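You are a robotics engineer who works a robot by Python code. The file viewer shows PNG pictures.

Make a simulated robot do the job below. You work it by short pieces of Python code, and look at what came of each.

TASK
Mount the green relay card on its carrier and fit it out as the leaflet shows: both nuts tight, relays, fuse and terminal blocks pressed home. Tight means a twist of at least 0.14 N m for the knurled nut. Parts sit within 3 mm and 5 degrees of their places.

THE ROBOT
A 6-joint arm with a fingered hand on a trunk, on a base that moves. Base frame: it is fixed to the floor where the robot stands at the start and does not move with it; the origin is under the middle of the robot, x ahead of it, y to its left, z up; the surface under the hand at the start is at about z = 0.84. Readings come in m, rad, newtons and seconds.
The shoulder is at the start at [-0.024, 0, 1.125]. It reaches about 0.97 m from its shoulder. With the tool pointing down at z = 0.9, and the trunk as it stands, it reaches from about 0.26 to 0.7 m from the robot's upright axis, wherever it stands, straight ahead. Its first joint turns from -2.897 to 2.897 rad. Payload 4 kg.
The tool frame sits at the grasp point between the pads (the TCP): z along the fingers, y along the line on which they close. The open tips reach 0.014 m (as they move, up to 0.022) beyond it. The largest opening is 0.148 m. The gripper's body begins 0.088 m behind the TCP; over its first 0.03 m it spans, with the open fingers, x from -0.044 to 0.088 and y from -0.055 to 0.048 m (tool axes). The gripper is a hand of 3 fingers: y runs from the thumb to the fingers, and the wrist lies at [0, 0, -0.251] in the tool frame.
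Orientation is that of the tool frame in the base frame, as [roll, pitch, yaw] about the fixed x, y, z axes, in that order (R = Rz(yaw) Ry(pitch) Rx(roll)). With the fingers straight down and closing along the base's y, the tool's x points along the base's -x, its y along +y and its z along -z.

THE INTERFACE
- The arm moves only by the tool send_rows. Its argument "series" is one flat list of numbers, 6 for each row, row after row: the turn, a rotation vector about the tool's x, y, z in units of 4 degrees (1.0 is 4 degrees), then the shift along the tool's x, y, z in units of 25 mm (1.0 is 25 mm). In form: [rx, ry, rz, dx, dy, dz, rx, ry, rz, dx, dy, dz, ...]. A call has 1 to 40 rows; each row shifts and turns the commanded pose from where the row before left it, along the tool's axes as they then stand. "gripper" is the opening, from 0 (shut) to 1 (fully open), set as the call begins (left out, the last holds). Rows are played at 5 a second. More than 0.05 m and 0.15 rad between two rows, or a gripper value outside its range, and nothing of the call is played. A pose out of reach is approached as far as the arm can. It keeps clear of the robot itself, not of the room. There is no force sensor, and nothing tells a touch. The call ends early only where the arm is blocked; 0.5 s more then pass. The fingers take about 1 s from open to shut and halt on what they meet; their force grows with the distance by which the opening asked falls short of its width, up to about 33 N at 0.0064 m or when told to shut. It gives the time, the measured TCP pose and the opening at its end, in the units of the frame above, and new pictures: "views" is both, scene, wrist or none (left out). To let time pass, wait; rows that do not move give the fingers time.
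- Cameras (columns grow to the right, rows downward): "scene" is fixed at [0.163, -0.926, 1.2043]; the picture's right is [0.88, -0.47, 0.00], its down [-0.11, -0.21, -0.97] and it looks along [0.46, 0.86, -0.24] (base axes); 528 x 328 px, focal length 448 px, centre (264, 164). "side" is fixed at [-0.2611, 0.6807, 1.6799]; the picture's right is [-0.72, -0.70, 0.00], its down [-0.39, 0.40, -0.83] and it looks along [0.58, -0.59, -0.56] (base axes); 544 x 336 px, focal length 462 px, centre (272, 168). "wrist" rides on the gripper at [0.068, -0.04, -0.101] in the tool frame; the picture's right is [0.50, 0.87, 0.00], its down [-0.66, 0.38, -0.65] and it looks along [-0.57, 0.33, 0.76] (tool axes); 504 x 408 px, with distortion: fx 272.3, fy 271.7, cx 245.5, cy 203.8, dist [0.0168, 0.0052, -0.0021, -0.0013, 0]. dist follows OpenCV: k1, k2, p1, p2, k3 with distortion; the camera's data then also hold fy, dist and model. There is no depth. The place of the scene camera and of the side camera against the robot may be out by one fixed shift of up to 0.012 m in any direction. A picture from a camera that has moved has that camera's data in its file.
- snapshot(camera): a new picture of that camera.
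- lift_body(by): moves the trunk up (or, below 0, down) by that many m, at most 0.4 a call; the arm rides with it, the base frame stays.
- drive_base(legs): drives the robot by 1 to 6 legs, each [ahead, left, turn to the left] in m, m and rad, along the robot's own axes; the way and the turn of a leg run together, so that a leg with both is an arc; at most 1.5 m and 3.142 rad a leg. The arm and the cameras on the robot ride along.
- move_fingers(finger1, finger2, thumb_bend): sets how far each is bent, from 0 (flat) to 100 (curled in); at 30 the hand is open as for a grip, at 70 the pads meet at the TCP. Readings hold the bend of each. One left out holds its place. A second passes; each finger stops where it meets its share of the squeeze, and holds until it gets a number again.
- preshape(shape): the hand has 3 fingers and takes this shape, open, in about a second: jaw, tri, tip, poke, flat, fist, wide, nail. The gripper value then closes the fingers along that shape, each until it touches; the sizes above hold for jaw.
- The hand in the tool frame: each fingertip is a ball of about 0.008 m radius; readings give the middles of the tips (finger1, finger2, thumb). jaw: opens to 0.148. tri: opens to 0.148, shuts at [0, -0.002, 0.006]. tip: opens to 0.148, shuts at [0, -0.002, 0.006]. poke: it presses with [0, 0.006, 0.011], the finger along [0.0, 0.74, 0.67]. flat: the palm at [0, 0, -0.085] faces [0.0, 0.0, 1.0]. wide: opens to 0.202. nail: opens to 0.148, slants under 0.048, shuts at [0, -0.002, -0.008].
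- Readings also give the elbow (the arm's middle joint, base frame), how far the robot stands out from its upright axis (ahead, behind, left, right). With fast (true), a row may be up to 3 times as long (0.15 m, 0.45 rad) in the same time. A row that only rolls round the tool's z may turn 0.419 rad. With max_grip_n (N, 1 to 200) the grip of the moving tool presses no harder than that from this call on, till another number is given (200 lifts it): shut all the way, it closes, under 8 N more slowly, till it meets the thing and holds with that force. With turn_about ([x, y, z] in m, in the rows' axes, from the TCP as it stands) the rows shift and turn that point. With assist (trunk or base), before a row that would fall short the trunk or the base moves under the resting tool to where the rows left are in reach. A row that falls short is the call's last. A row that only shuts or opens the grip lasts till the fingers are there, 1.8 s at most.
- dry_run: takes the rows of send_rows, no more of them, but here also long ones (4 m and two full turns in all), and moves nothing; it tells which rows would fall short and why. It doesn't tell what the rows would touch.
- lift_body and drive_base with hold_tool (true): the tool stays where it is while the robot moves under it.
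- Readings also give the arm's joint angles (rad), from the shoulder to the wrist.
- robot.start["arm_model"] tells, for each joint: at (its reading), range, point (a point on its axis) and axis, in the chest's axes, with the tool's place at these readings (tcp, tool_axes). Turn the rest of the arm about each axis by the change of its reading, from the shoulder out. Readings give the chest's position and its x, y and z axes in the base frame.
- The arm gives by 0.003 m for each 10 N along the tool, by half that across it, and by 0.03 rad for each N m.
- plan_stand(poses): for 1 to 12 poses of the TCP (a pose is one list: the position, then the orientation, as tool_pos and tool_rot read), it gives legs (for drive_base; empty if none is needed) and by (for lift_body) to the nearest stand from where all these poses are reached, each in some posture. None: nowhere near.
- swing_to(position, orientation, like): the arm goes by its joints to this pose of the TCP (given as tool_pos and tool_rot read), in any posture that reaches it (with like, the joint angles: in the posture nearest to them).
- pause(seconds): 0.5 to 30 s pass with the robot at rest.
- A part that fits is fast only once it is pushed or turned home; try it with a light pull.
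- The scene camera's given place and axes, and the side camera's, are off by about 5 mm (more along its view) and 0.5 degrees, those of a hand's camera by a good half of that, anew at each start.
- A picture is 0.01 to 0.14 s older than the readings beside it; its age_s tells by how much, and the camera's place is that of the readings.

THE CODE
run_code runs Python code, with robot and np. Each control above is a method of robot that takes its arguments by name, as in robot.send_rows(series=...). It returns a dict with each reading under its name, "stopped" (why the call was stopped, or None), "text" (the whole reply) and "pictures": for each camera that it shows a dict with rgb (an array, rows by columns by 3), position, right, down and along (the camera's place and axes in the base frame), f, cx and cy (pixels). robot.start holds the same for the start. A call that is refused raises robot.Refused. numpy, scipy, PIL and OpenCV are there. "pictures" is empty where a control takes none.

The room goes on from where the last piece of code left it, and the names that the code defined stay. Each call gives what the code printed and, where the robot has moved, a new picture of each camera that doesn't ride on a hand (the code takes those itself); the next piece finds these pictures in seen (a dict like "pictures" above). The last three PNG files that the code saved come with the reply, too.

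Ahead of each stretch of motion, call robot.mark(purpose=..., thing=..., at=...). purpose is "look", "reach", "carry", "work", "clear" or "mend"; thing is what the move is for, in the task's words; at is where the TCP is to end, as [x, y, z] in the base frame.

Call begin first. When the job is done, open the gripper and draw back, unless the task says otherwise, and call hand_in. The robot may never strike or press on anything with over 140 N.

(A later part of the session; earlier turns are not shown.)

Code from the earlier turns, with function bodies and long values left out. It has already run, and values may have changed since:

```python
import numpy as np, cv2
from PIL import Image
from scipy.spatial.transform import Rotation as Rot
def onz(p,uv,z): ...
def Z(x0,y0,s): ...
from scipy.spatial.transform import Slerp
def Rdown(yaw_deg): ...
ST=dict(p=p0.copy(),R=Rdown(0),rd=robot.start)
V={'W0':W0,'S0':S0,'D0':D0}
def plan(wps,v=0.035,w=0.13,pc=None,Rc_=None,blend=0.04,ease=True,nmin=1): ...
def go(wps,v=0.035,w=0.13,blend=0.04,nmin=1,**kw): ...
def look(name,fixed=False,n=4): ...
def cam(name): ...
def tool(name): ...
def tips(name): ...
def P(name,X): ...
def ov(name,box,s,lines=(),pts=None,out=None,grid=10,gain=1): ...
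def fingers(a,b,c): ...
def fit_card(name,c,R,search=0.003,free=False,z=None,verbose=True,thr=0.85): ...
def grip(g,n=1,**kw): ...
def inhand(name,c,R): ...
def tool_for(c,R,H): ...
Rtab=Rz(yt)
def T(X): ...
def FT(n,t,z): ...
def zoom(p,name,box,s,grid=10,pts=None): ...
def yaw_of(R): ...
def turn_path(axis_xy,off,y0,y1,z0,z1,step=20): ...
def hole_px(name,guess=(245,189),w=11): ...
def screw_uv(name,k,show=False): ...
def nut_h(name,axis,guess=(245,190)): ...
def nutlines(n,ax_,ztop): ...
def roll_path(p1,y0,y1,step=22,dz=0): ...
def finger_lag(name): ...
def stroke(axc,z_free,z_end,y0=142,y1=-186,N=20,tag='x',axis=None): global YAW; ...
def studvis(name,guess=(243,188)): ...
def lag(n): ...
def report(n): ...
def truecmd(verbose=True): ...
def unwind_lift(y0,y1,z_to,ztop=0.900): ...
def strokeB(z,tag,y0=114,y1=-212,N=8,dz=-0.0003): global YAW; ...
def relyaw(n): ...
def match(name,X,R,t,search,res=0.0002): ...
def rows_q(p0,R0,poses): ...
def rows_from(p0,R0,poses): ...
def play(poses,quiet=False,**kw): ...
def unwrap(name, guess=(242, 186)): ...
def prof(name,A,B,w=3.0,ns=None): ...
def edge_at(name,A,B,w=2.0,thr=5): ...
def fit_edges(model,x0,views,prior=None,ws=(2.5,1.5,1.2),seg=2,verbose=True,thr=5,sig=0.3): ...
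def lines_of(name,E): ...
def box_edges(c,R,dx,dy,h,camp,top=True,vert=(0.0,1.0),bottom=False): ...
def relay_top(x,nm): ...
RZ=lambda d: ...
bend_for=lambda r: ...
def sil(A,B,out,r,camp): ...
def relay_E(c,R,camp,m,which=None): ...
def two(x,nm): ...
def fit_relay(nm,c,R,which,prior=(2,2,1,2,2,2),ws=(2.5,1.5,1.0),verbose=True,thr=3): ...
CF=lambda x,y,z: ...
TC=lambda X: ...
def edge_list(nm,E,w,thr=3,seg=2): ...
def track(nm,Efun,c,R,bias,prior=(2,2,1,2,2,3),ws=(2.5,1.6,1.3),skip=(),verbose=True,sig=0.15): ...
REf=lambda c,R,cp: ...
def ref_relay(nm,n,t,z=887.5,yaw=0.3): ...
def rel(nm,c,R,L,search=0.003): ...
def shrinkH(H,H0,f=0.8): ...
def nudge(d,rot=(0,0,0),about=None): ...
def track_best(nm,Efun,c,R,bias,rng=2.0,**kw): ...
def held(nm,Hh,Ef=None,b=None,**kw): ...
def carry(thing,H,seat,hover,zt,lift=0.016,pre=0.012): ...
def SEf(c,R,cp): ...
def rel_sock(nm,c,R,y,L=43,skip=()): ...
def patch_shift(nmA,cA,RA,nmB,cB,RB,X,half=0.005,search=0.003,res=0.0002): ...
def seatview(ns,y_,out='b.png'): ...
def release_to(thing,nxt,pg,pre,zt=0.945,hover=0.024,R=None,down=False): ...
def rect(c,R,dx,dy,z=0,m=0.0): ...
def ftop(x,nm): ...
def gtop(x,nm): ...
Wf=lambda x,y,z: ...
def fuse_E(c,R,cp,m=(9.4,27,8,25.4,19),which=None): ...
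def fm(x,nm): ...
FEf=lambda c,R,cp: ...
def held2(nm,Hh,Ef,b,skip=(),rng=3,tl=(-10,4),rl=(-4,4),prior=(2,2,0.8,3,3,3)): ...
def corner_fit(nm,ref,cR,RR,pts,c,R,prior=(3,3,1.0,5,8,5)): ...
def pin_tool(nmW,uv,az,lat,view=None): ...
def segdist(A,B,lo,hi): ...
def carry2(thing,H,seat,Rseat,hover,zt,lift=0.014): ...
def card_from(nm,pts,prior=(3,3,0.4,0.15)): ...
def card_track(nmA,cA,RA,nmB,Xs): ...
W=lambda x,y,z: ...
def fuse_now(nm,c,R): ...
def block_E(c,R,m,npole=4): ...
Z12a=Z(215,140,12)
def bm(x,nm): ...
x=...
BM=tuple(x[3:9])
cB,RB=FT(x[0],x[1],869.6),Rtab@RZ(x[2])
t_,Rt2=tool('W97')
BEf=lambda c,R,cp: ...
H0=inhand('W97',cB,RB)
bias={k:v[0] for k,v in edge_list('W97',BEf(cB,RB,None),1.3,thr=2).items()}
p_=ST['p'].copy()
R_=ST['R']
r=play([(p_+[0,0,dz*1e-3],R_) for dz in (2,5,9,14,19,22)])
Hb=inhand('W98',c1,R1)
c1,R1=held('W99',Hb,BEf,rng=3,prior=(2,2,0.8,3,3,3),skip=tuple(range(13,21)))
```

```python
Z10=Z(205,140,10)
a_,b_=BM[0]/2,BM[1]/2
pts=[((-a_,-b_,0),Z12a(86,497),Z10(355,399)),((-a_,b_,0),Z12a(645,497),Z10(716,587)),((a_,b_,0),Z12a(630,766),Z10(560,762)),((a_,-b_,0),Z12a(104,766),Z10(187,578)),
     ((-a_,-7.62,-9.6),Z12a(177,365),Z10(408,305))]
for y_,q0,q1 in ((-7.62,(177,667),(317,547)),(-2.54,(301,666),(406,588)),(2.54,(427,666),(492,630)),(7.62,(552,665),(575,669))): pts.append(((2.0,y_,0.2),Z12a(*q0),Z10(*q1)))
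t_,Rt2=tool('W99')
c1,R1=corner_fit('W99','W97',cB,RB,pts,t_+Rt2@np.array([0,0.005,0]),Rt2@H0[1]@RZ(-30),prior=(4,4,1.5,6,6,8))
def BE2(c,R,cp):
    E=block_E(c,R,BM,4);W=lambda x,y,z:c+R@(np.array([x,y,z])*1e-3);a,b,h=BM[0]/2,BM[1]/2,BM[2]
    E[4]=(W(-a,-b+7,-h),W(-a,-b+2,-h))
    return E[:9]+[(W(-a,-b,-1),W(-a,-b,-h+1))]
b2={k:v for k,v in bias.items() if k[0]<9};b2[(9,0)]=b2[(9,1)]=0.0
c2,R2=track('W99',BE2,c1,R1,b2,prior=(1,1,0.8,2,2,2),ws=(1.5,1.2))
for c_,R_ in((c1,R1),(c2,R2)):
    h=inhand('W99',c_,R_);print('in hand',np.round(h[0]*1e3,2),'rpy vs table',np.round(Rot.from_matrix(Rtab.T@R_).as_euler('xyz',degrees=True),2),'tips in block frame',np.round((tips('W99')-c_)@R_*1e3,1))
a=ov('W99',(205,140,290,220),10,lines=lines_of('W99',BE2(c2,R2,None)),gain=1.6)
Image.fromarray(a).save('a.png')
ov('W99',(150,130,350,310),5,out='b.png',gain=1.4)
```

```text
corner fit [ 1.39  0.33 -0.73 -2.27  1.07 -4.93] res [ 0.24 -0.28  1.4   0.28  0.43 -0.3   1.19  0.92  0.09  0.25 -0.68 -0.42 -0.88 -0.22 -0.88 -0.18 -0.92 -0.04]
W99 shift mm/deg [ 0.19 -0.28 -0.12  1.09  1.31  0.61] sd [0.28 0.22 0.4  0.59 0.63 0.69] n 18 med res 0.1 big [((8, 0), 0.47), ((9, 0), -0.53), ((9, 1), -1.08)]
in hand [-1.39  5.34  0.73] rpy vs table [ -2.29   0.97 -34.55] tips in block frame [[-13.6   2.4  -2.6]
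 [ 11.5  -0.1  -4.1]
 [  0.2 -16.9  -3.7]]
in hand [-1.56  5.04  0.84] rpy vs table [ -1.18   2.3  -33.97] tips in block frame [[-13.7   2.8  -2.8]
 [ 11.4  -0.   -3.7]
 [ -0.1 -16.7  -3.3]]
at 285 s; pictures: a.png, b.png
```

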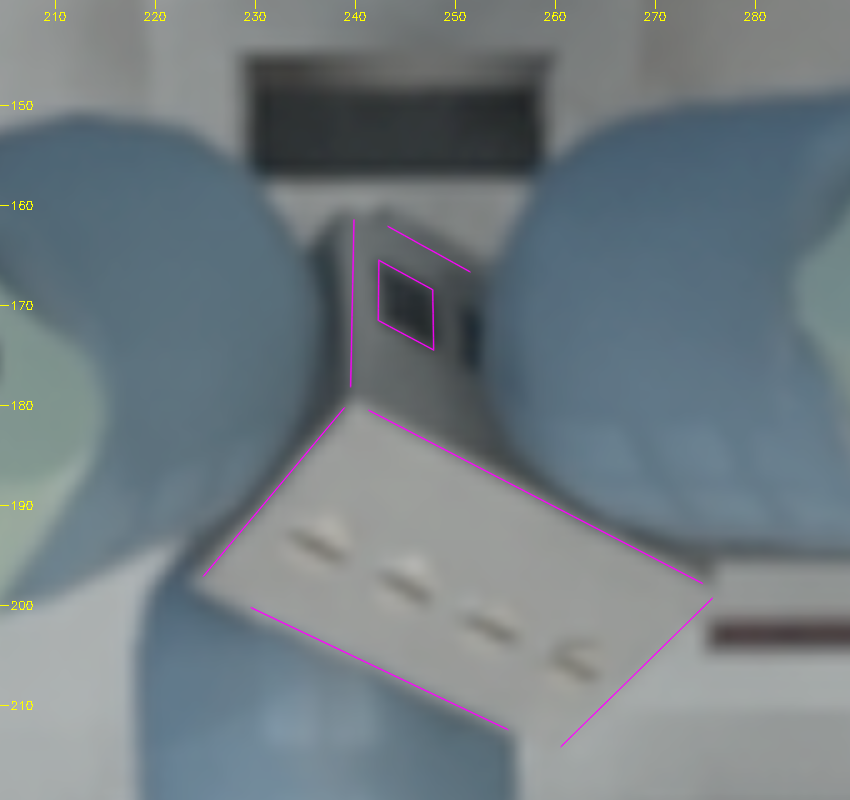

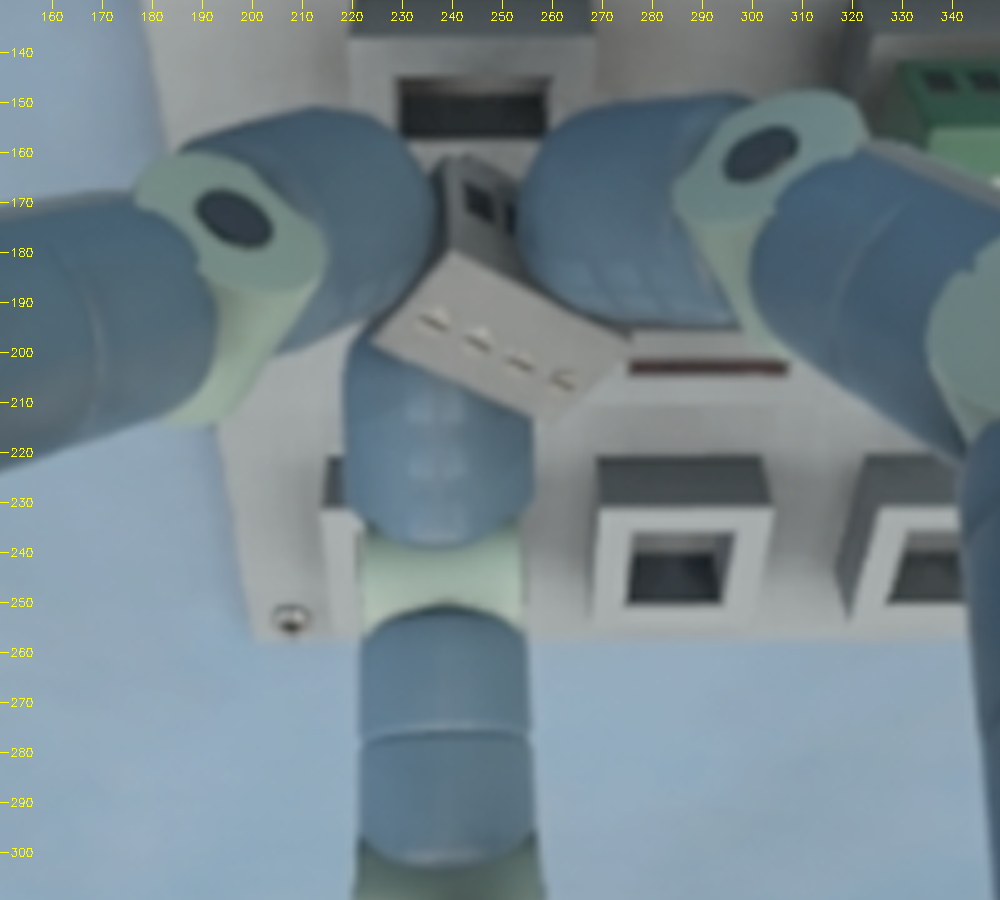

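```python
h1,h2=inhand('W99',c1,R1),inhand('W99',c2,R2)
Hg=((h1[0]+h2[0])/2,Rot.from_matrix([h1[1],h2[1]]).mean().as_matrix())
CARD=[np.array([0.4981,-0.0945,0.8675]),RZ(11.25)]
pt,Rt_=tool_for(CF(-43.9,-22.2,23.6),CARD[1],Hg);print(TC(pt),yaw_of(Rt_),np.degrees(np.arccos(-Rt_[2,2])))
robot.mark(purpose="carry",thing="grey terminal block",at=list(map(float,pt)))
p_=ST['p'].copy();d=pt-p_;d[2]=0;d/=np.linalg.norm(d)
path=plan([(np.r_[p_[:2],0.932]+d*0.015,None),(np.r_[pt[:2],0.934]-d*0.004,Rt_),(pt+[0,0,0.022],Rt_)],v=0.035,blend=0.015)+[(pt+[0,0,0.018],Rt_),(pt+[0,0,0.016],Rt_)]
print([(tuple(map(float,TC(q[0]))),round(yaw_of(q[1]))) for q in path])
r=play(path);print(r['fingertips'])
look('100',True,n=8)
t_,Rt2=tool('W100')
ov('W100',(0,0,504,408),2.5,out='b.png',grid=20)
Image.fromarray(np.hstack([ov('W100',(205,125,290,220),9,gain=1.6),ov('W100',(205,125,290,220),9,lines=lines_of('W100',BE2(t_+Rt2@Hg[0],Rt2@Hg[1],None)),gain=1.6)])).save('a.png')
zoom(V['S100'],'c.png',(185,185,240,240),15)
```

```text
[-45.   -27.51  24.18] 15.561534310131249 2.472931135253266
[((-20.39, -289.53, 35.81), -19), ((-21.35, -279.32, 57.73), -19), ((-24.08, -250.28, 64.73), -15), ((-27.24, -216.56, 65.0), -10), ((-30.41, -182.84, 65.28), -5), ((-33.58, -149.12, 65.55), -1), ((-36.74, -115.4, 65.82), 4), ((-39.91, -81.68, 66.09), 9), ((-43.08, -47.96, 66.37), 13), ((-44.76, -30.06, 57.48), 16), ((-45.0, -27.51, 46.18), 16), ((-45.0, -27.51, 42.18), 16), ((-45.0, -27.51, 40.18), 16)]
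t=287.9 pos=[0.4596, -0.1297, 0.907] rot=[3.11, 0.026, -2.866] w=0.0185 bend=[67.0, 69.0, 66.0] q=[-0.777, 0.257, 0.0, 2.423, -0.225, 0.34, -0.866] stopped=None | meas-cmd mm [ 0.3  0.6 -0.6]
[[0.0129, 0.008, 0.0046], [-0.011, 0.0048, 0.0042], [-0.0002, -0.0117, 0.0037]]
100 cam in tool [ 0.0711 -0.0406 -0.1011] rot meas-cmd deg [-0.01  0.22  0.22]
at 288 s; pictures: scene, side, b.png, a.png, c.png
```

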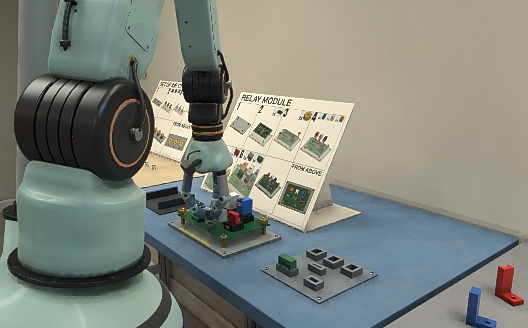

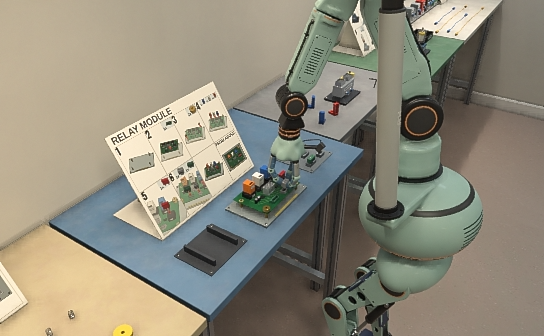

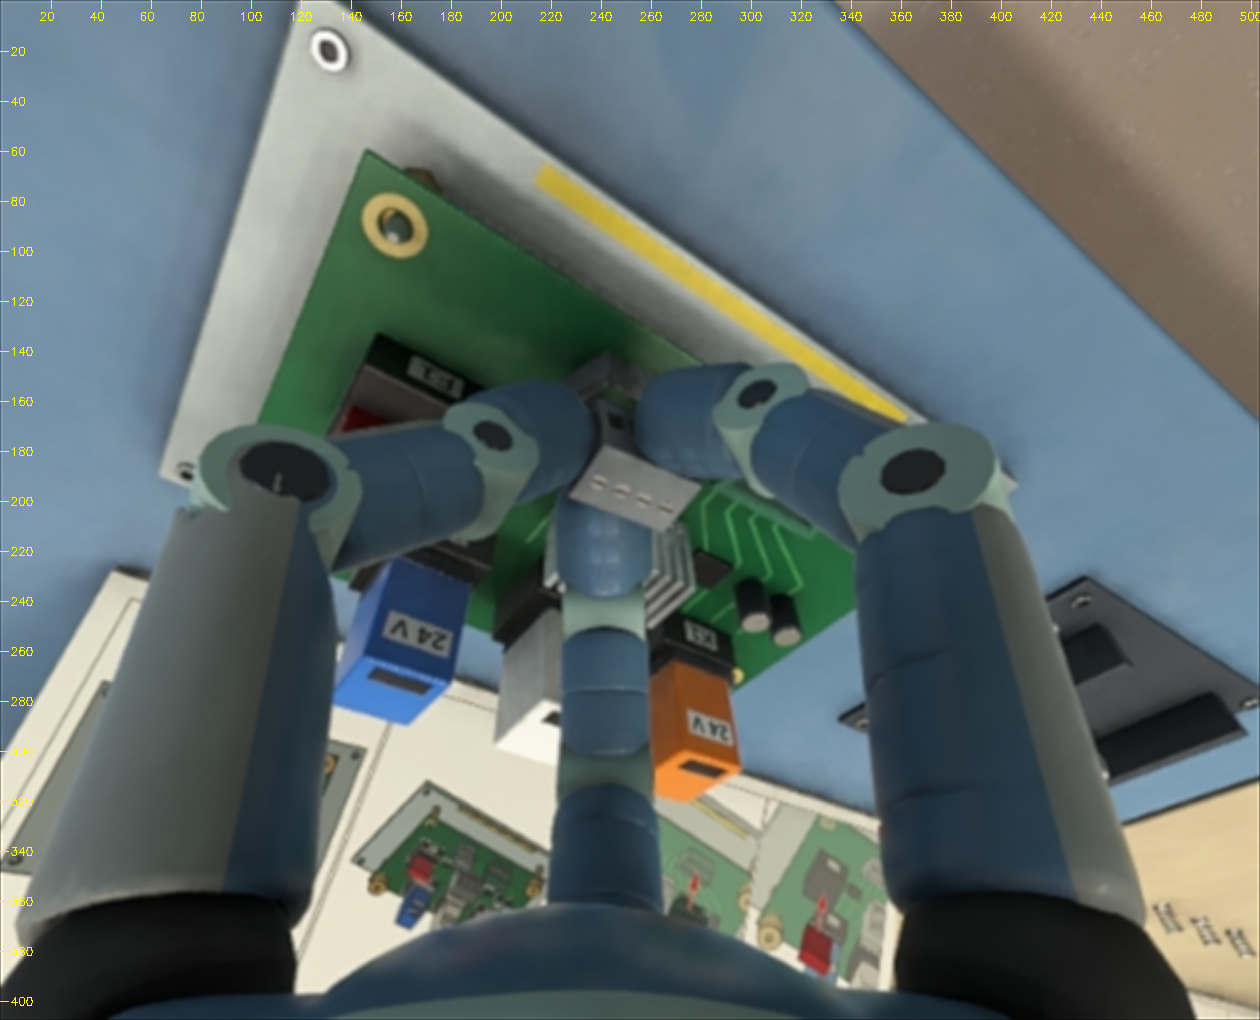

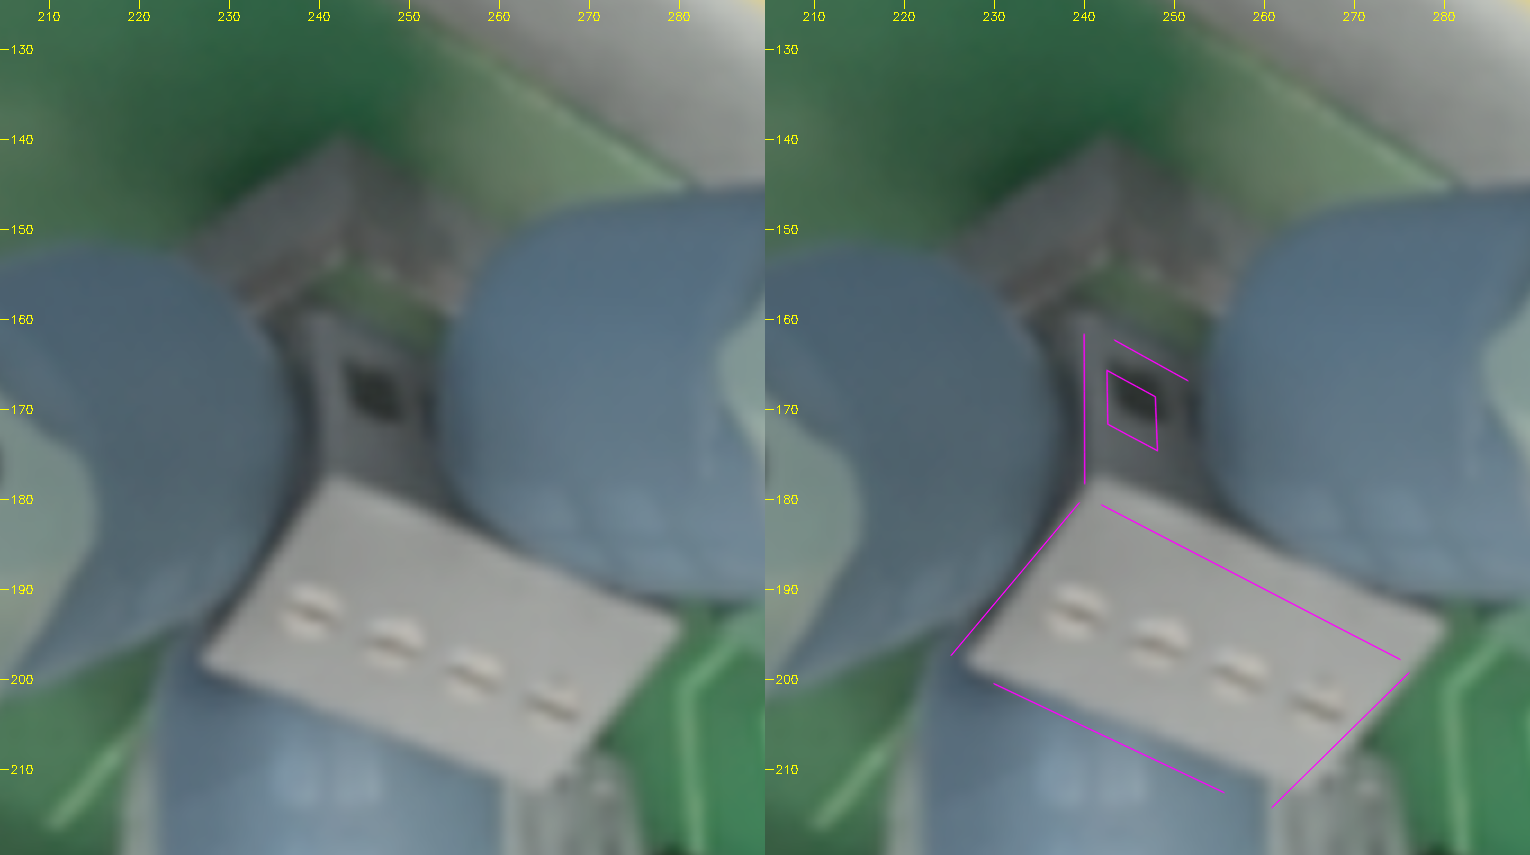

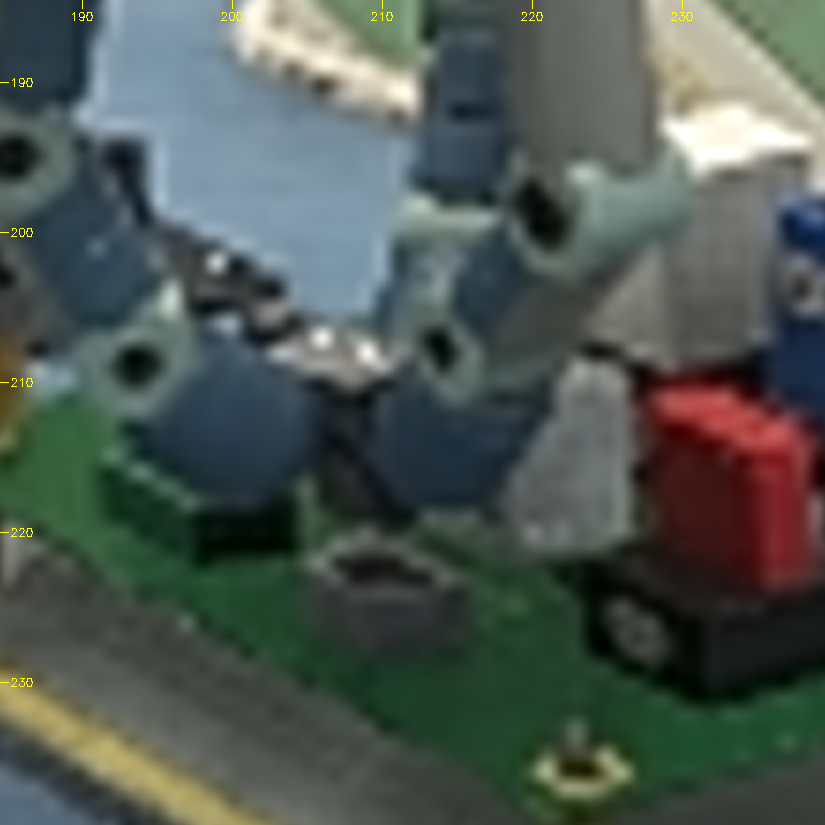

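```python
Z9b=Z(205,125,9)
def blockpts(q):
    pts=[((-a_,-b_,0),Z12a(86,497),q[0]),((-a_,b_,0),Z12a(645,497),q[1]),((a_,b_,0),Z12a(630,766),q[2]),((a_,-b_,0),Z12a(104,766),q[3]),((-a_,-7.62,-9.6),Z12a(177,365),q[4])]
    for y_,q0,q1 in zip((-7.62,-2.54,2.54,7.62),((177,667),(301,666),(427,666),(552,665)),q[5:]): pts.append(((2.0,y_,0.2),Z12a(*q0),q1))
    return pts
q=[Z9b(*x_) for x_ in ((330,474),(684,628),(535,790),(198,661),(372,393),(312,614),(394,644),(474,677),(552,708))]
c1,R1=corner_fit('W100','W97',cB,RB,blockpts(q),t_+Rt2@Hg[0],Rt2@Hg[1],prior=(4,4,1.0,5,5,8))
c2,R2=track('W100',BE2,c1,R1,b2,prior=(1,1,0.8,2,2,2),ws=(1.5,1.2))
cc,Rc2,ob=fit_card('W100',CARD[0],CARD[1],0.003,z=0.8675,thr=0.75)
for c_,R_ in ((c1,R1),(c2,R2)):
    h=inhand('W100',c_,R_);print('in hand',np.round(h[0]*1e3,2),'top',np.round(Rc2.T@(c_-cc)*1e3,2),'tip',np.round(Rc2.T@(c_+R_@[0,0,-0.022]-cc)*1e3,2),'rpy',np.round(Rot.from_matrix(Rc2.T@R_).as_euler('xyz',degrees=True),2),'tips in block frame',np.round((tips('W100')-c_)@R_*1e3,1).tolist())
print('tool',np.round(Rc2.T@(t_-cc)*1e3,2),TC(ST['p']))
Wc=lambda x,y,z:cc+Rc2@(np.array([x,y,z])*1e-3)
HG=[(Wc(-50.9,-30.4,0),Wc(-50.9,-14,0)),(Wc(-50.9,-30.4,0),Wc(-36.8,-35.3,0)),(Wc(-50.9,-30.4,8.3),Wc(-50.9,-14,8.3)),(Wc(-50.9,-30.4,8.3),Wc(-36.8,-35.3,8.3)),(Wc(-48.7,-28.6,8.3),Wc(-48.7,-15.8,8.3)),(Wc(-48.7,-28.6,8.3),Wc(-39.1,-32,8.3)),(Wc(-60,-90,0),Wc(-60,0,0))]
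a=ov('W100',(205,125,290,220),9,lines=lines_of('W100',BE2(c2,R2,None)+HG),gain=1.8)
W=lambda x,y,z:c2+R2@(np.array([x,y,z])*1e-3)
Ls=[P('S100',np.array([W(-a_,b_,0),W(-a_,-b_,0),W(a_,-b_,0),W(a_,b_,0),W(-a_,b_,0)])),P('S100',np.array([W(-a_,b_,-15.3),W(-a_,-b_,-15.3),W(a_,-b_,-15.3)])),P('S100',np.array([W(-3.5,5.5,-22),W(-3.5,-5.5,-22),W(3.5,-8,-22)]))]+lines_of('S100',HG[:4])
b=ov('S100',(196,200,224,232),26,lines=Ls,gain=1.9)
Image.fromarray(np.hstack([a[:832],b])).save('a.png')
ov('S100',(196,200,224,232),26,gain=2.2,out='b.png')
```

```text
corner fit [-2.38  0.37  0.29 -3.37 -2.59  3.06] res [ 0.84  0.16  0.29 -0.39  1.31  0.11  0.84  0.04  0.26 -0.07 -0.85 -0.12 -0.91  0.16 -0.86  0.08 -0.95  0.03]
W100 shift mm/deg [-0.19 -0.35  0.29  3.01 -0.73  2.41] sd [0.26 0.2  0.38 0.64 0.48 0.61] n 19 med res 0.18 big [((8, 0), 0.44), ((9, 1), -0.54)]
W100 card [ 0.4981 -0.0952  0.8672] rpy [-0.   -0.   11.16] sd [0.1 0.1 0.3 1.  1.  1.6] ['hFR', 'cap1', 'cap2'] rms 0.13
in hand [0.86 5.74 0.45] top [-47.32 -21.68  39.39] tip [-46.38 -22.94  17.45] rpy [-3.42 -2.25  3.48] tips in block frame [[-12.1, 2.4, -3.8], [11.8, -0.3, -4.0], [1.4, -17.0, -4.9]]
in hand [1.06 5.43 0.13] top [-47.5  -22.03  39.69] tip [-46.38 -22.11  17.72] rpy [-0.52 -2.89  5.91] tips in block frame [[-11.9, 3.0, -4.1], [11.9, -0.7, -4.4], [0.8, -17.0, -4.3]]
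tool [-46.   -27.35  39.67] [-45.04 -27.53  40.14]
at 288 s; pictures: a.png, b.png
```

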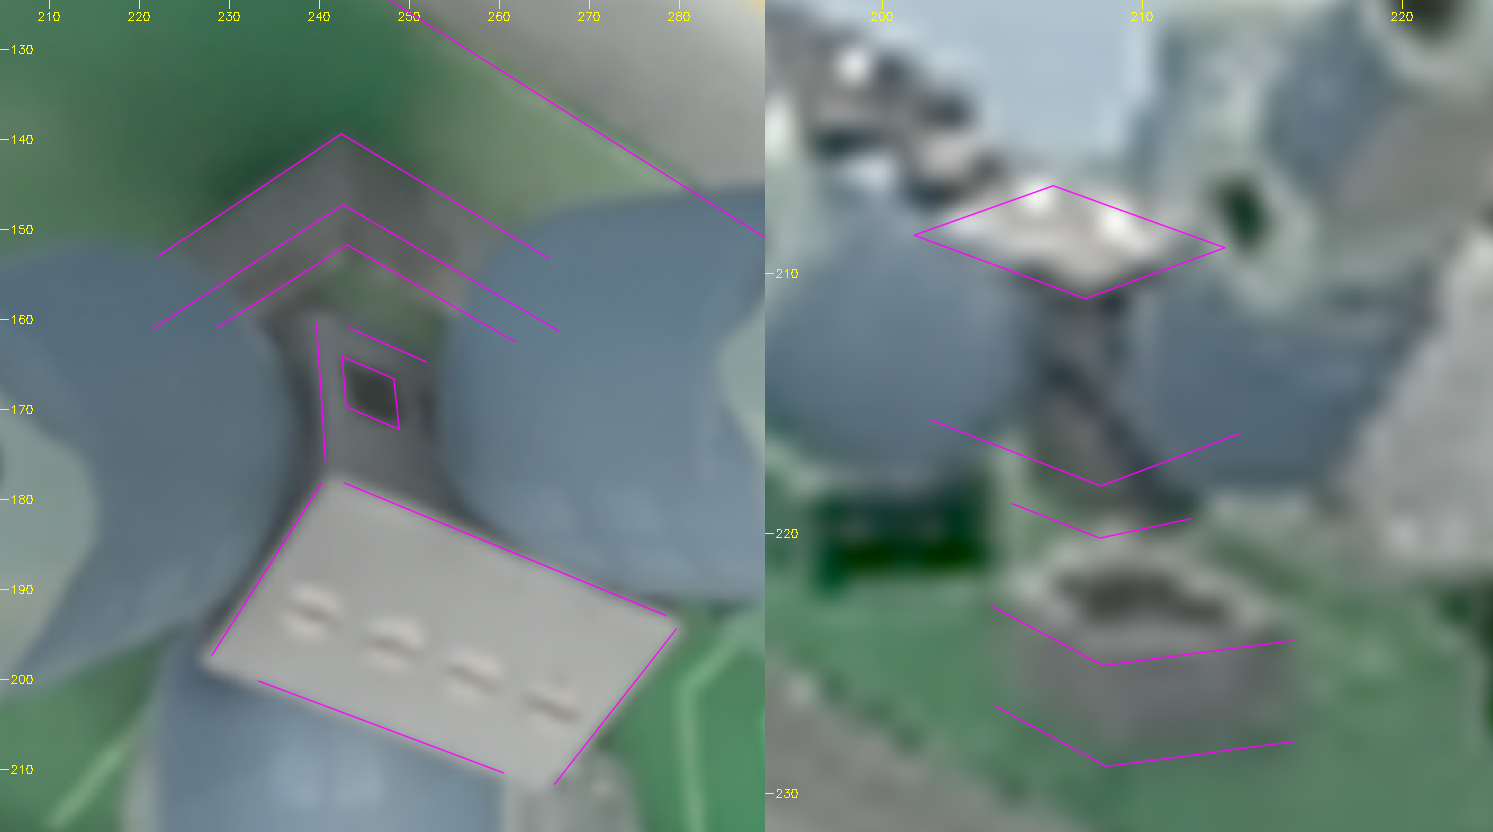

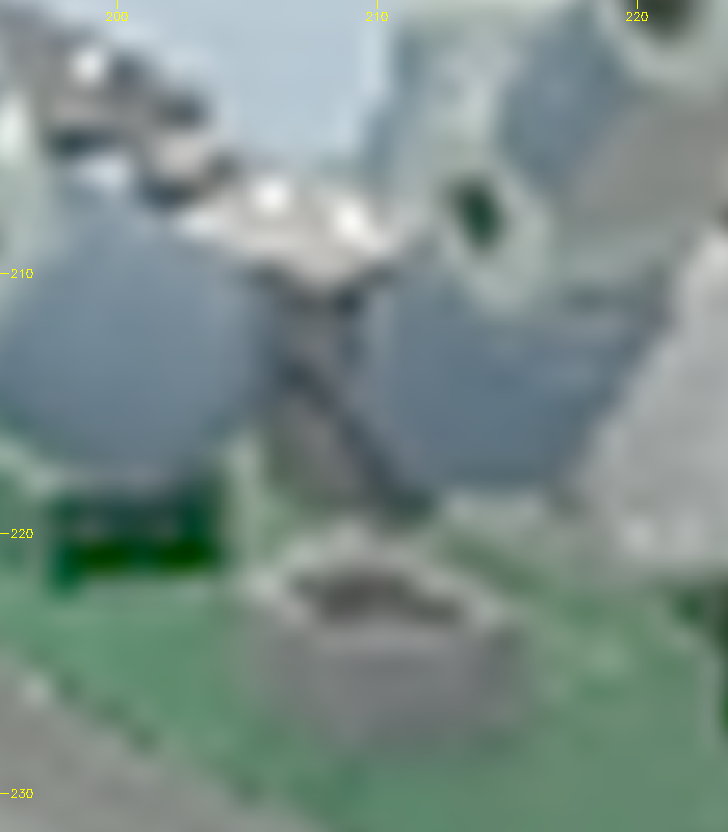

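```python
Hg=inhand('W100',c2,R2)
pt,Rt_=tool_for(CF(-43.9,-22.2,33.5),CARD[1],Hg)
err=Rc2.T@(t_-cc)*1e3-TC(ST['p']);print('err',err)
pt=pt-CARD[1]@(np.array([err[0]*0.7,err[1]*0.7,0])*1e-3)
r=go([(pt,Rt_)],v=0.006,w=0.05,nmin=3);print(r['fingertips'])
look('101',True,n=8)
def block_now(nm,Hh,Ef,b,L=22,skip=(),thr=0.75):
    c_,R_=held(nm,Hh,Ef,b,rng=2.5,prior=(1.5,1.5,0.8,2,2,3),skip=skip)
    cc,Rc2,ob=fit_card(nm,CARD[0],CARD[1],0.003,z=0.8675,thr=thr)
    print('top',np.round(Rc2.T@(c_-cc)*1e3,2),'tip',np.round(Rc2.T@(c_+R_@[0,0,-L*1e-3]-cc)*1e3,2),'rpy',np.round(Rot.from_matrix(Rc2.T@R_).as_euler('xyz',degrees=True),2),'tool',np.round(Rc2.T@(tool(nm)[0]-cc)*1e3,2),TC(ST['p']))
    return c_,R_,cc,Rc2
c2,R2,cc,Rc2=block_now('W101',Hg,BE2,b2)
def showblock(n_):
    Wc=lambda x,y,z:cc+Rc2@(np.array([x,y,z])*1e-3)
    HG=[(Wc(-50.9,-30.4,0),Wc(-50.9,-14,0)),(Wc(-50.9,-30.4,0),Wc(-36.8,-35.3,0)),(Wc(-50.9,-30.4,8.3),Wc(-50.9,-14,8.3)),(Wc(-50.9,-30.4,8.3),Wc(-36.8,-35.3,8.3))]
    a=ov('W'+n_,(205,130,290,220),9,lines=lines_of('W'+n_,BE2(c2,R2,None)+HG),gain=1.8);a0=ov('W'+n_,(205,130,290,220),9,gain=1.8)
    Image.fromarray(np.hstack([a0,a])).save('a.png')
    W=lambda x,y,z:c2+R2@(np.array([x,y,z])*1e-3)
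    Ls=[P('S'+n_,np.array([W(-a_,b_,0),W(-a_,-b_,0),W(a_,-b_,0),W(a_,b_,0),W(-a_,b_,0)])),P('S'+n_,np.array([W(-a_,b_,-15.3),W(-a_,-b_,-15.3),W(a_,-b_,-15.3)]))]+lines_of('S'+n_,HG)
    Image.fromarray(np.hstack([ov('S'+n_,(196,202,224,232),26,gain=2.0),ov('S'+n_,(196,202,224,232),26,lines=Ls,gain=2.0)])).save('b.png')
showblock('101')
```

```text
err [-0.9604  0.18   -0.4651]
t=289.4 pos=[0.4619, -0.1293, 0.9018] rot=[3.098, -0.025, -2.968] w=0.0179 bend=[67.0, 69.0, 66.0] q=[-0.745, 0.288, 0.0, 2.389, -0.11, 0.367, -0.901] stopped=None | meas-cmd mm [-0.2  0.7  1. ]
[[0.0129, 0.008, 0.0046], [-0.011, 0.0048, 0.0042], [-0.0002, -0.0117, 0.0037]]
101 cam in tool [ 0.0695 -0.0402 -0.1019] rot meas-cmd deg [ 0.14 -0.17 -0.04]
W101 shift mm/deg [-0.2  -0.34  0.35  0.86  0.96  0.33] sd [0.3  0.19 0.45 0.67 0.55 0.47] n 19 med res 0.12 big [((8, 0), 0.56), ((9, 1), -0.41)]
  in hand [ 1.26  5.1  -0.23] turn vs ref [0.86 0.96 0.33]
W101 card [ 0.4989 -0.0946  0.8682] rpy [ 0.01  0.   11.13] sd [0.1 0.1 0.2 1.  1.  1.6] ['hFR', 'cap1', 'cap2'] rms 0.14
top [-44.59 -22.51  34.04] tip [-44.91 -22.13  12.05] rpy [1.02 0.82 0.41] tool [-43.44 -27.62  33.56] [-42.28 -27.78  33.34]
at 289 s; pictures: scene, side, a.png, b.png
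```

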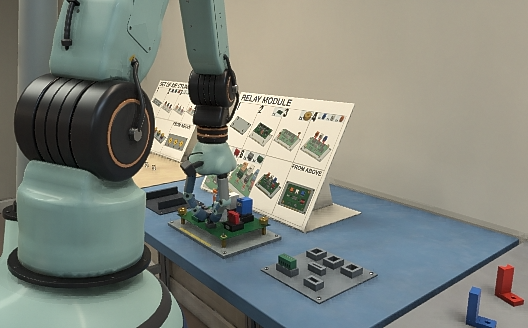

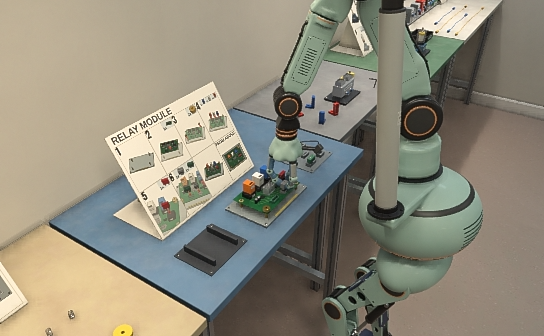

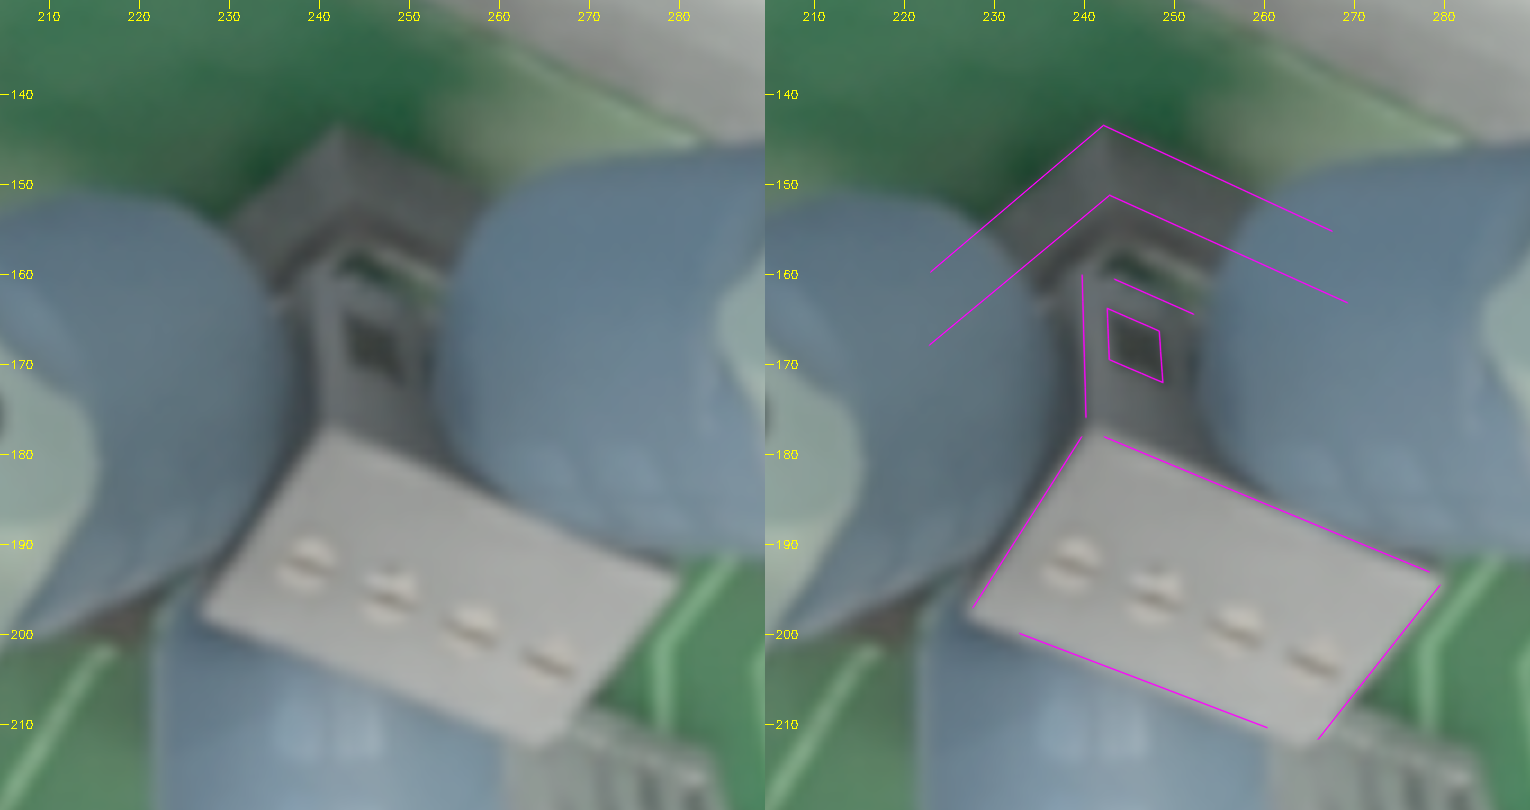

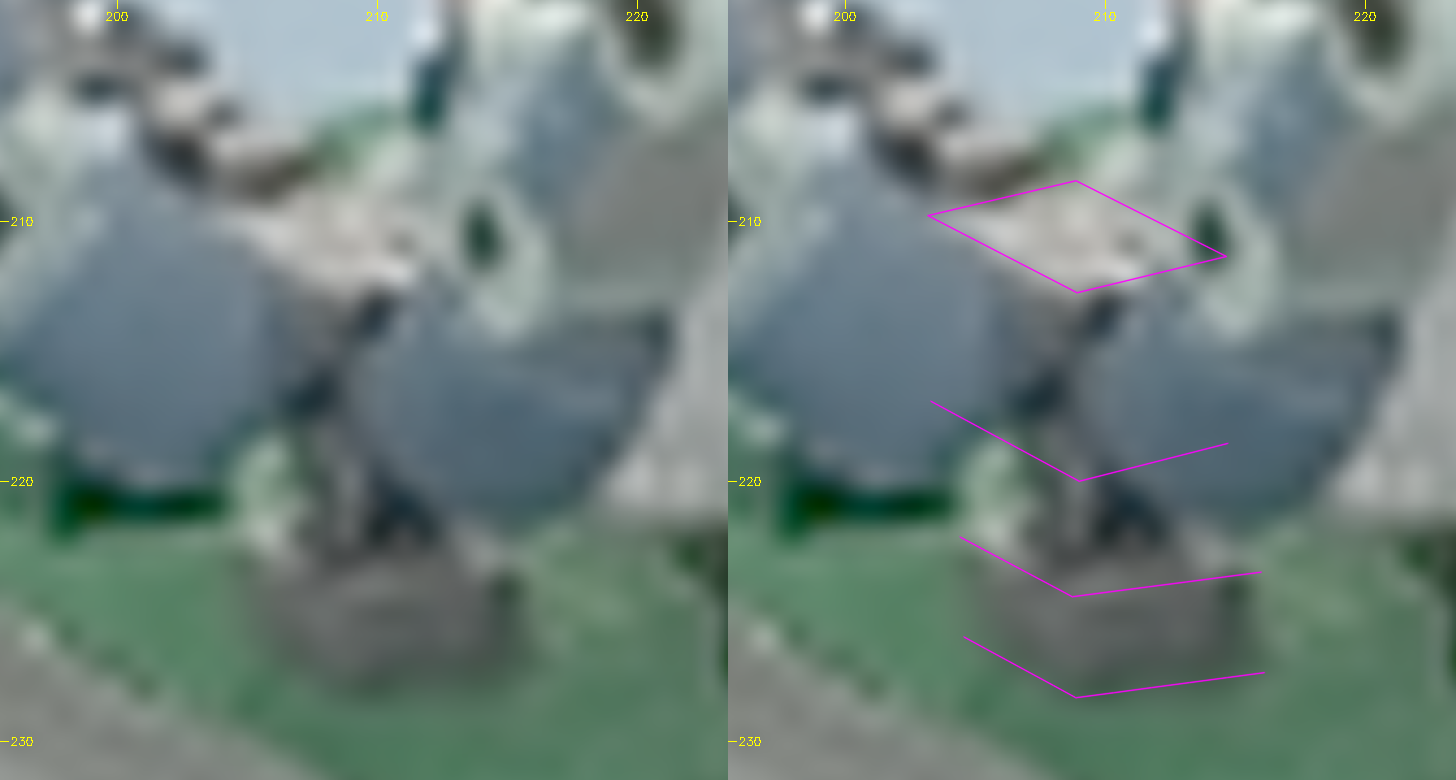

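```python
robot.mark(purpose="work",thing="grey terminal block",at=list(map(float,CF(-42.5,-27.6,24))))
p_,R_=nudge([0.8,-0.1,0],(0,0,-0.3),c2)
J2=np.array([[-13.6,6.3,6.2],[-26.7,13.5,-7.5],[-40,23,-36]])
for dz in (5,8,10.4):
    Jc=np.array([TC(p_+R_@j*1e-3)+[-1.1,0.1,-dz] for j in J2]);print(dz,np.round(Jc[:2],1).tolist(),[round(float(segdist(Jc[i],Jc[i+1],np.array([-16.6,-14,0]),np.array([3,20,24]))[0]),1) for i in range(2)])
r=play([(p_-[0,0,dz*1e-3],R_) for dz in (0.7,2.5,4.5,6.5,8)]);print(r['fingertips'])
look('102',True,n=8)
Hg=inhand('W101',c2,R2)
c2,R2,cc,Rc2=block_now('W102',Hg,BE2,b2)
showblock('102')
```

```text
5 [[-29.0, -21.6, 22.0], [-15.4, -15.3, 35.7]] [8.5, 11.8]
8 [[-29.0, -21.6, 19.0], [-15.4, -15.3, 32.7]] [6.3, 8.8]
10.4 [[-29.0, -21.6, 16.6], [-15.4, -15.3, 30.3]] [4.6, 6.4]
t=290.9 pos=[0.4628, -0.1299, 0.8946] rot=[3.096, -0.022, -2.968] w=0.0177 bend=[67.0, 69.0, 66.0] q=[-0.742, 0.307, 0.0, 2.391, -0.115, 0.344, -0.899] stopped=None | meas-cmd mm [-0.   0.   1.8]
[[0.0129, 0.008, 0.0046], [-0.0102, 0.0048, 0.004], [-0.0006, -0.012, 0.0036]]
102 cam in tool [ 0.0701 -0.0391 -0.1011] rot meas-cmd deg [ 0.33 -0.25  0.23]
W102 shift mm/deg [-0.15 -0.14 -0.12  1.   -0.73  0.6 ] sd [0.25 0.16 0.38 0.57 0.48 0.48] n 19 med res 0.08 big [((1, 0), -0.45), ((3, 1), 0.43), ((8, 0), 0.46)]
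  in hand [ 1.65  5.39 -0.12] turn vs ref [ 1.   -0.73  0.6 ]
W102 card [ 0.4988 -0.0949  0.8677] rpy [ 0.    0.   11.08] sd [0.1 0.1 0.2 1.  1.  1.6] ['hFR', 'cap1', 'cap2'] rms 0.13
top [-44.37 -22.16  27.27] tip [-44.37 -21.34   5.29] rpy [ 2.14 -0.04  1.04] tool [-42.83 -27.57  26.87] [-41.49 -27.88  25.31]
at 291 s; pictures: scene, side, a.png, b.png
```

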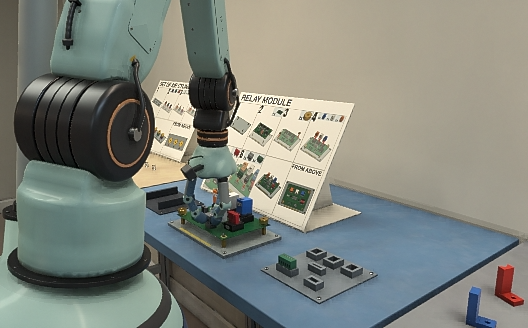

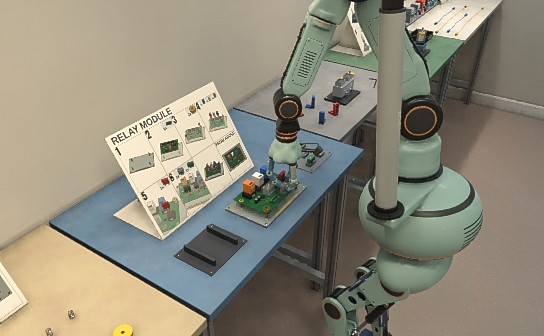

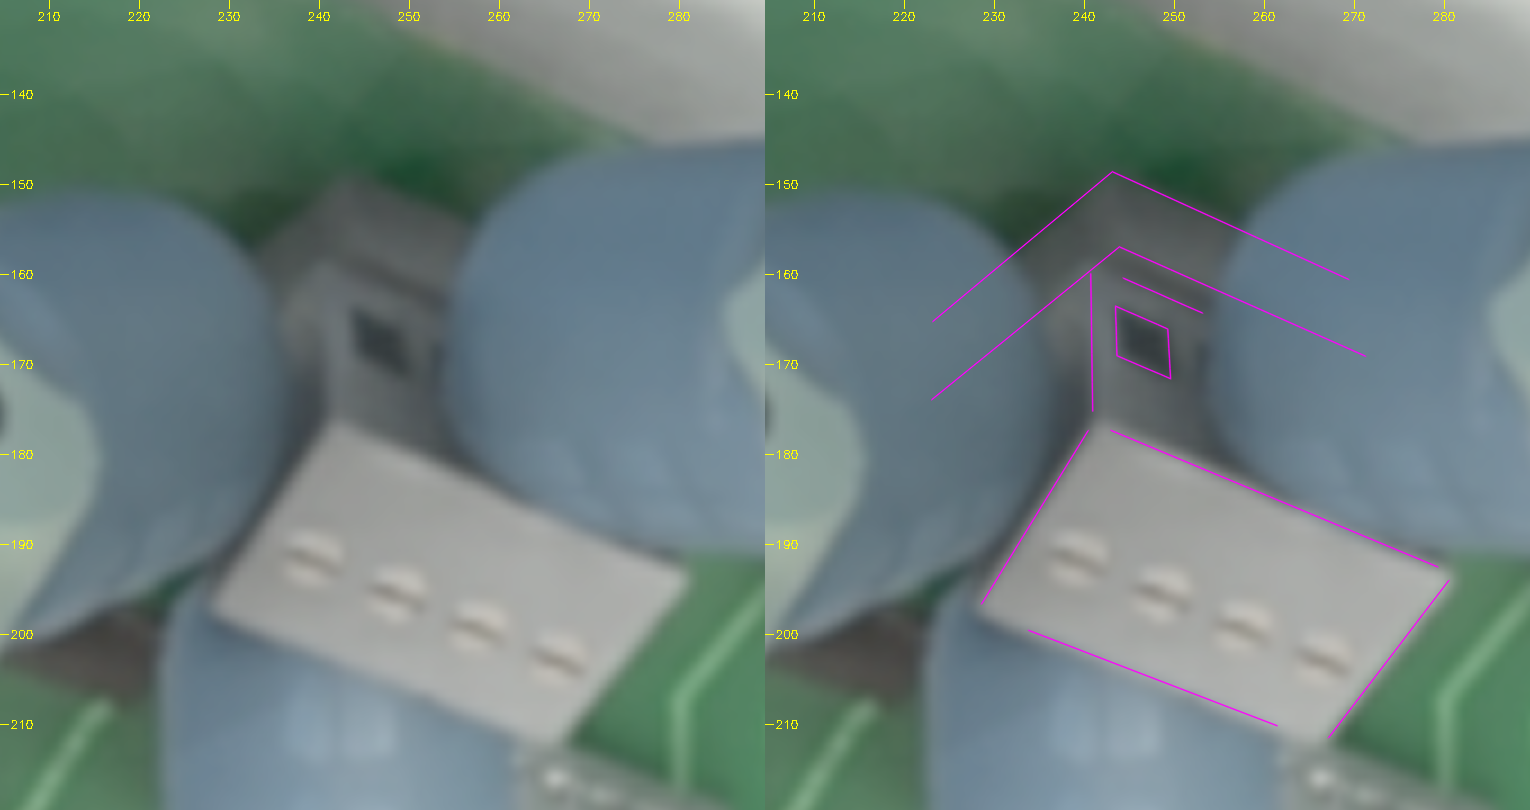

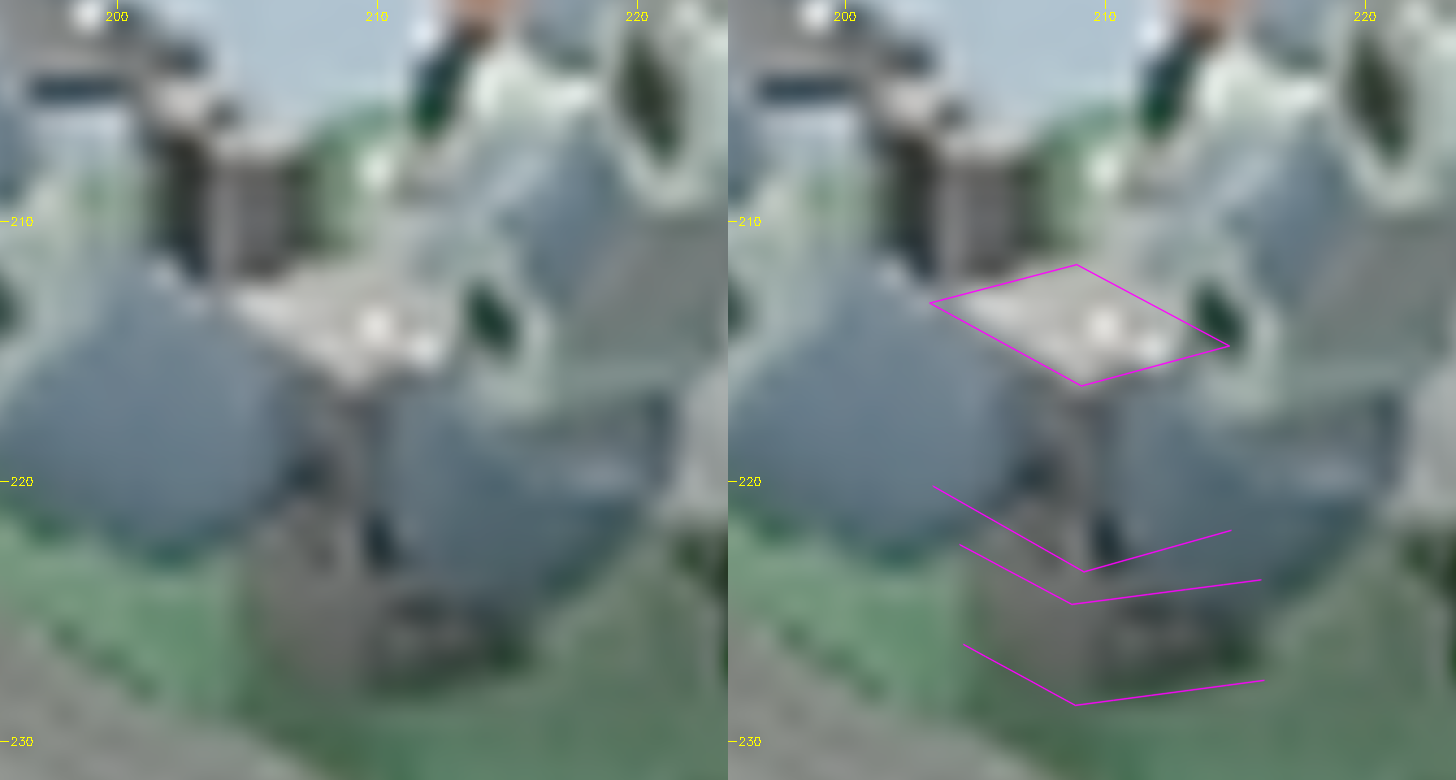

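```python
robot.mark(purpose="work",thing="grey terminal block",at=list(map(float,CF(-44,-24.3,39))))
fingers(bend_for(19.5),bend_for(14.0),bend_for(16.5))
p_=ST['p'].copy();R_=ST['R'];Rp=Rdown(11.2)
pp=CF(-43.2,-24.5,47.5)
sl=Slerp([0,1],Rot.from_matrix([R_,Rp]))
path=[(p_+[0,0,dz*1e-3],R_) for dz in (3,9,15)]+[((p_+[0,0,0.021]+pp)/2,sl(0.5).as_matrix()),(pp,Rp)]
r=play(path);print(r['fingertips'])
look('103',True,n=8)
cc,Rc2,ob=fit_card('W103',CARD[0],CARD[1],0.003,z=0.8675,thr=0.75)
c2,R2=track_best('W103',BEf,cc+Rc2@np.array([-44.2,-22.2,27.3])*1e-3,Rc2,bias,prior=(1.5,1.5,1,2,2,2))
print('top',np.round(Rc2.T@(c2-cc)*1e3,2),'rpy',np.round(Rot.from_matrix(Rc2.T@R2).as_euler('xyz',degrees=True),2),'tool',np.round(Rc2.T@(tool('W103')[0]-cc)*1e3,2),TC(ST['p']))
showblock('103')
```

```text
t=292.2 pos=[0.4628, -0.1288, 0.8951] rot=[3.096, -0.02, -2.968] w=0.0157 bend=[64.0, 68.0, 65.0] q=[-0.742, 0.305, 0.0, 2.393, -0.117, 0.344, -0.897] stopped=None 
 tips [[0.0171, 0.0112, 0.0037], [-0.0124, 0.0065, 0.0048], [-0.0008, -0.0131, 0.0025]] | meas-cmd mm [-0.   1.1  2.3]
t=293.6 pos=[0.4594, -0.1286, 0.9151] rot=[3.139, -0.004, -2.949] w=0.0186 bend=[63.0, 66.0, 65.0] q=[-0.791, 0.251, 0.0, 2.382, -0.215, 0.426, -0.778] stopped=None | meas-cmd mm [-1.2 -1.6  0.1]
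[[0.0184, 0.0107, 0.0052], [-0.0129, 0.0069, 0.0053], [0.0003, -0.0167, 0.0062]]
103 cam in tool [ 0.0691 -0.0398 -0.1016] rot meas-cmd deg [ 0.15  0.1  -0.18]
W103 card [ 0.4989 -0.0952  0.8677] rpy [ 0.    0.   11.05] sd [0.2 0.1 0.3 1.  1.  1.7] ['hFR', 'cap1', 'cap2'] rms 0.15
W103 shift mm/deg [ 0.32  0.26 -0.43 -0.27  0.28  0.68] sd [0.31 0.18 0.58 0.56 0.44 0.47] n 38 med res 0.08 big [((0, 0), 0.41), ((4, 1), -0.44), ((7, 1), -0.42)]
top [-44.53 -22.31  26.21] rpy [-0.26  0.29  0.68] tool [-45.32 -25.3   47.83] [-43.15 -24.52  47.47]
at 294 s; pictures: scene, side, a.png, b.png
```

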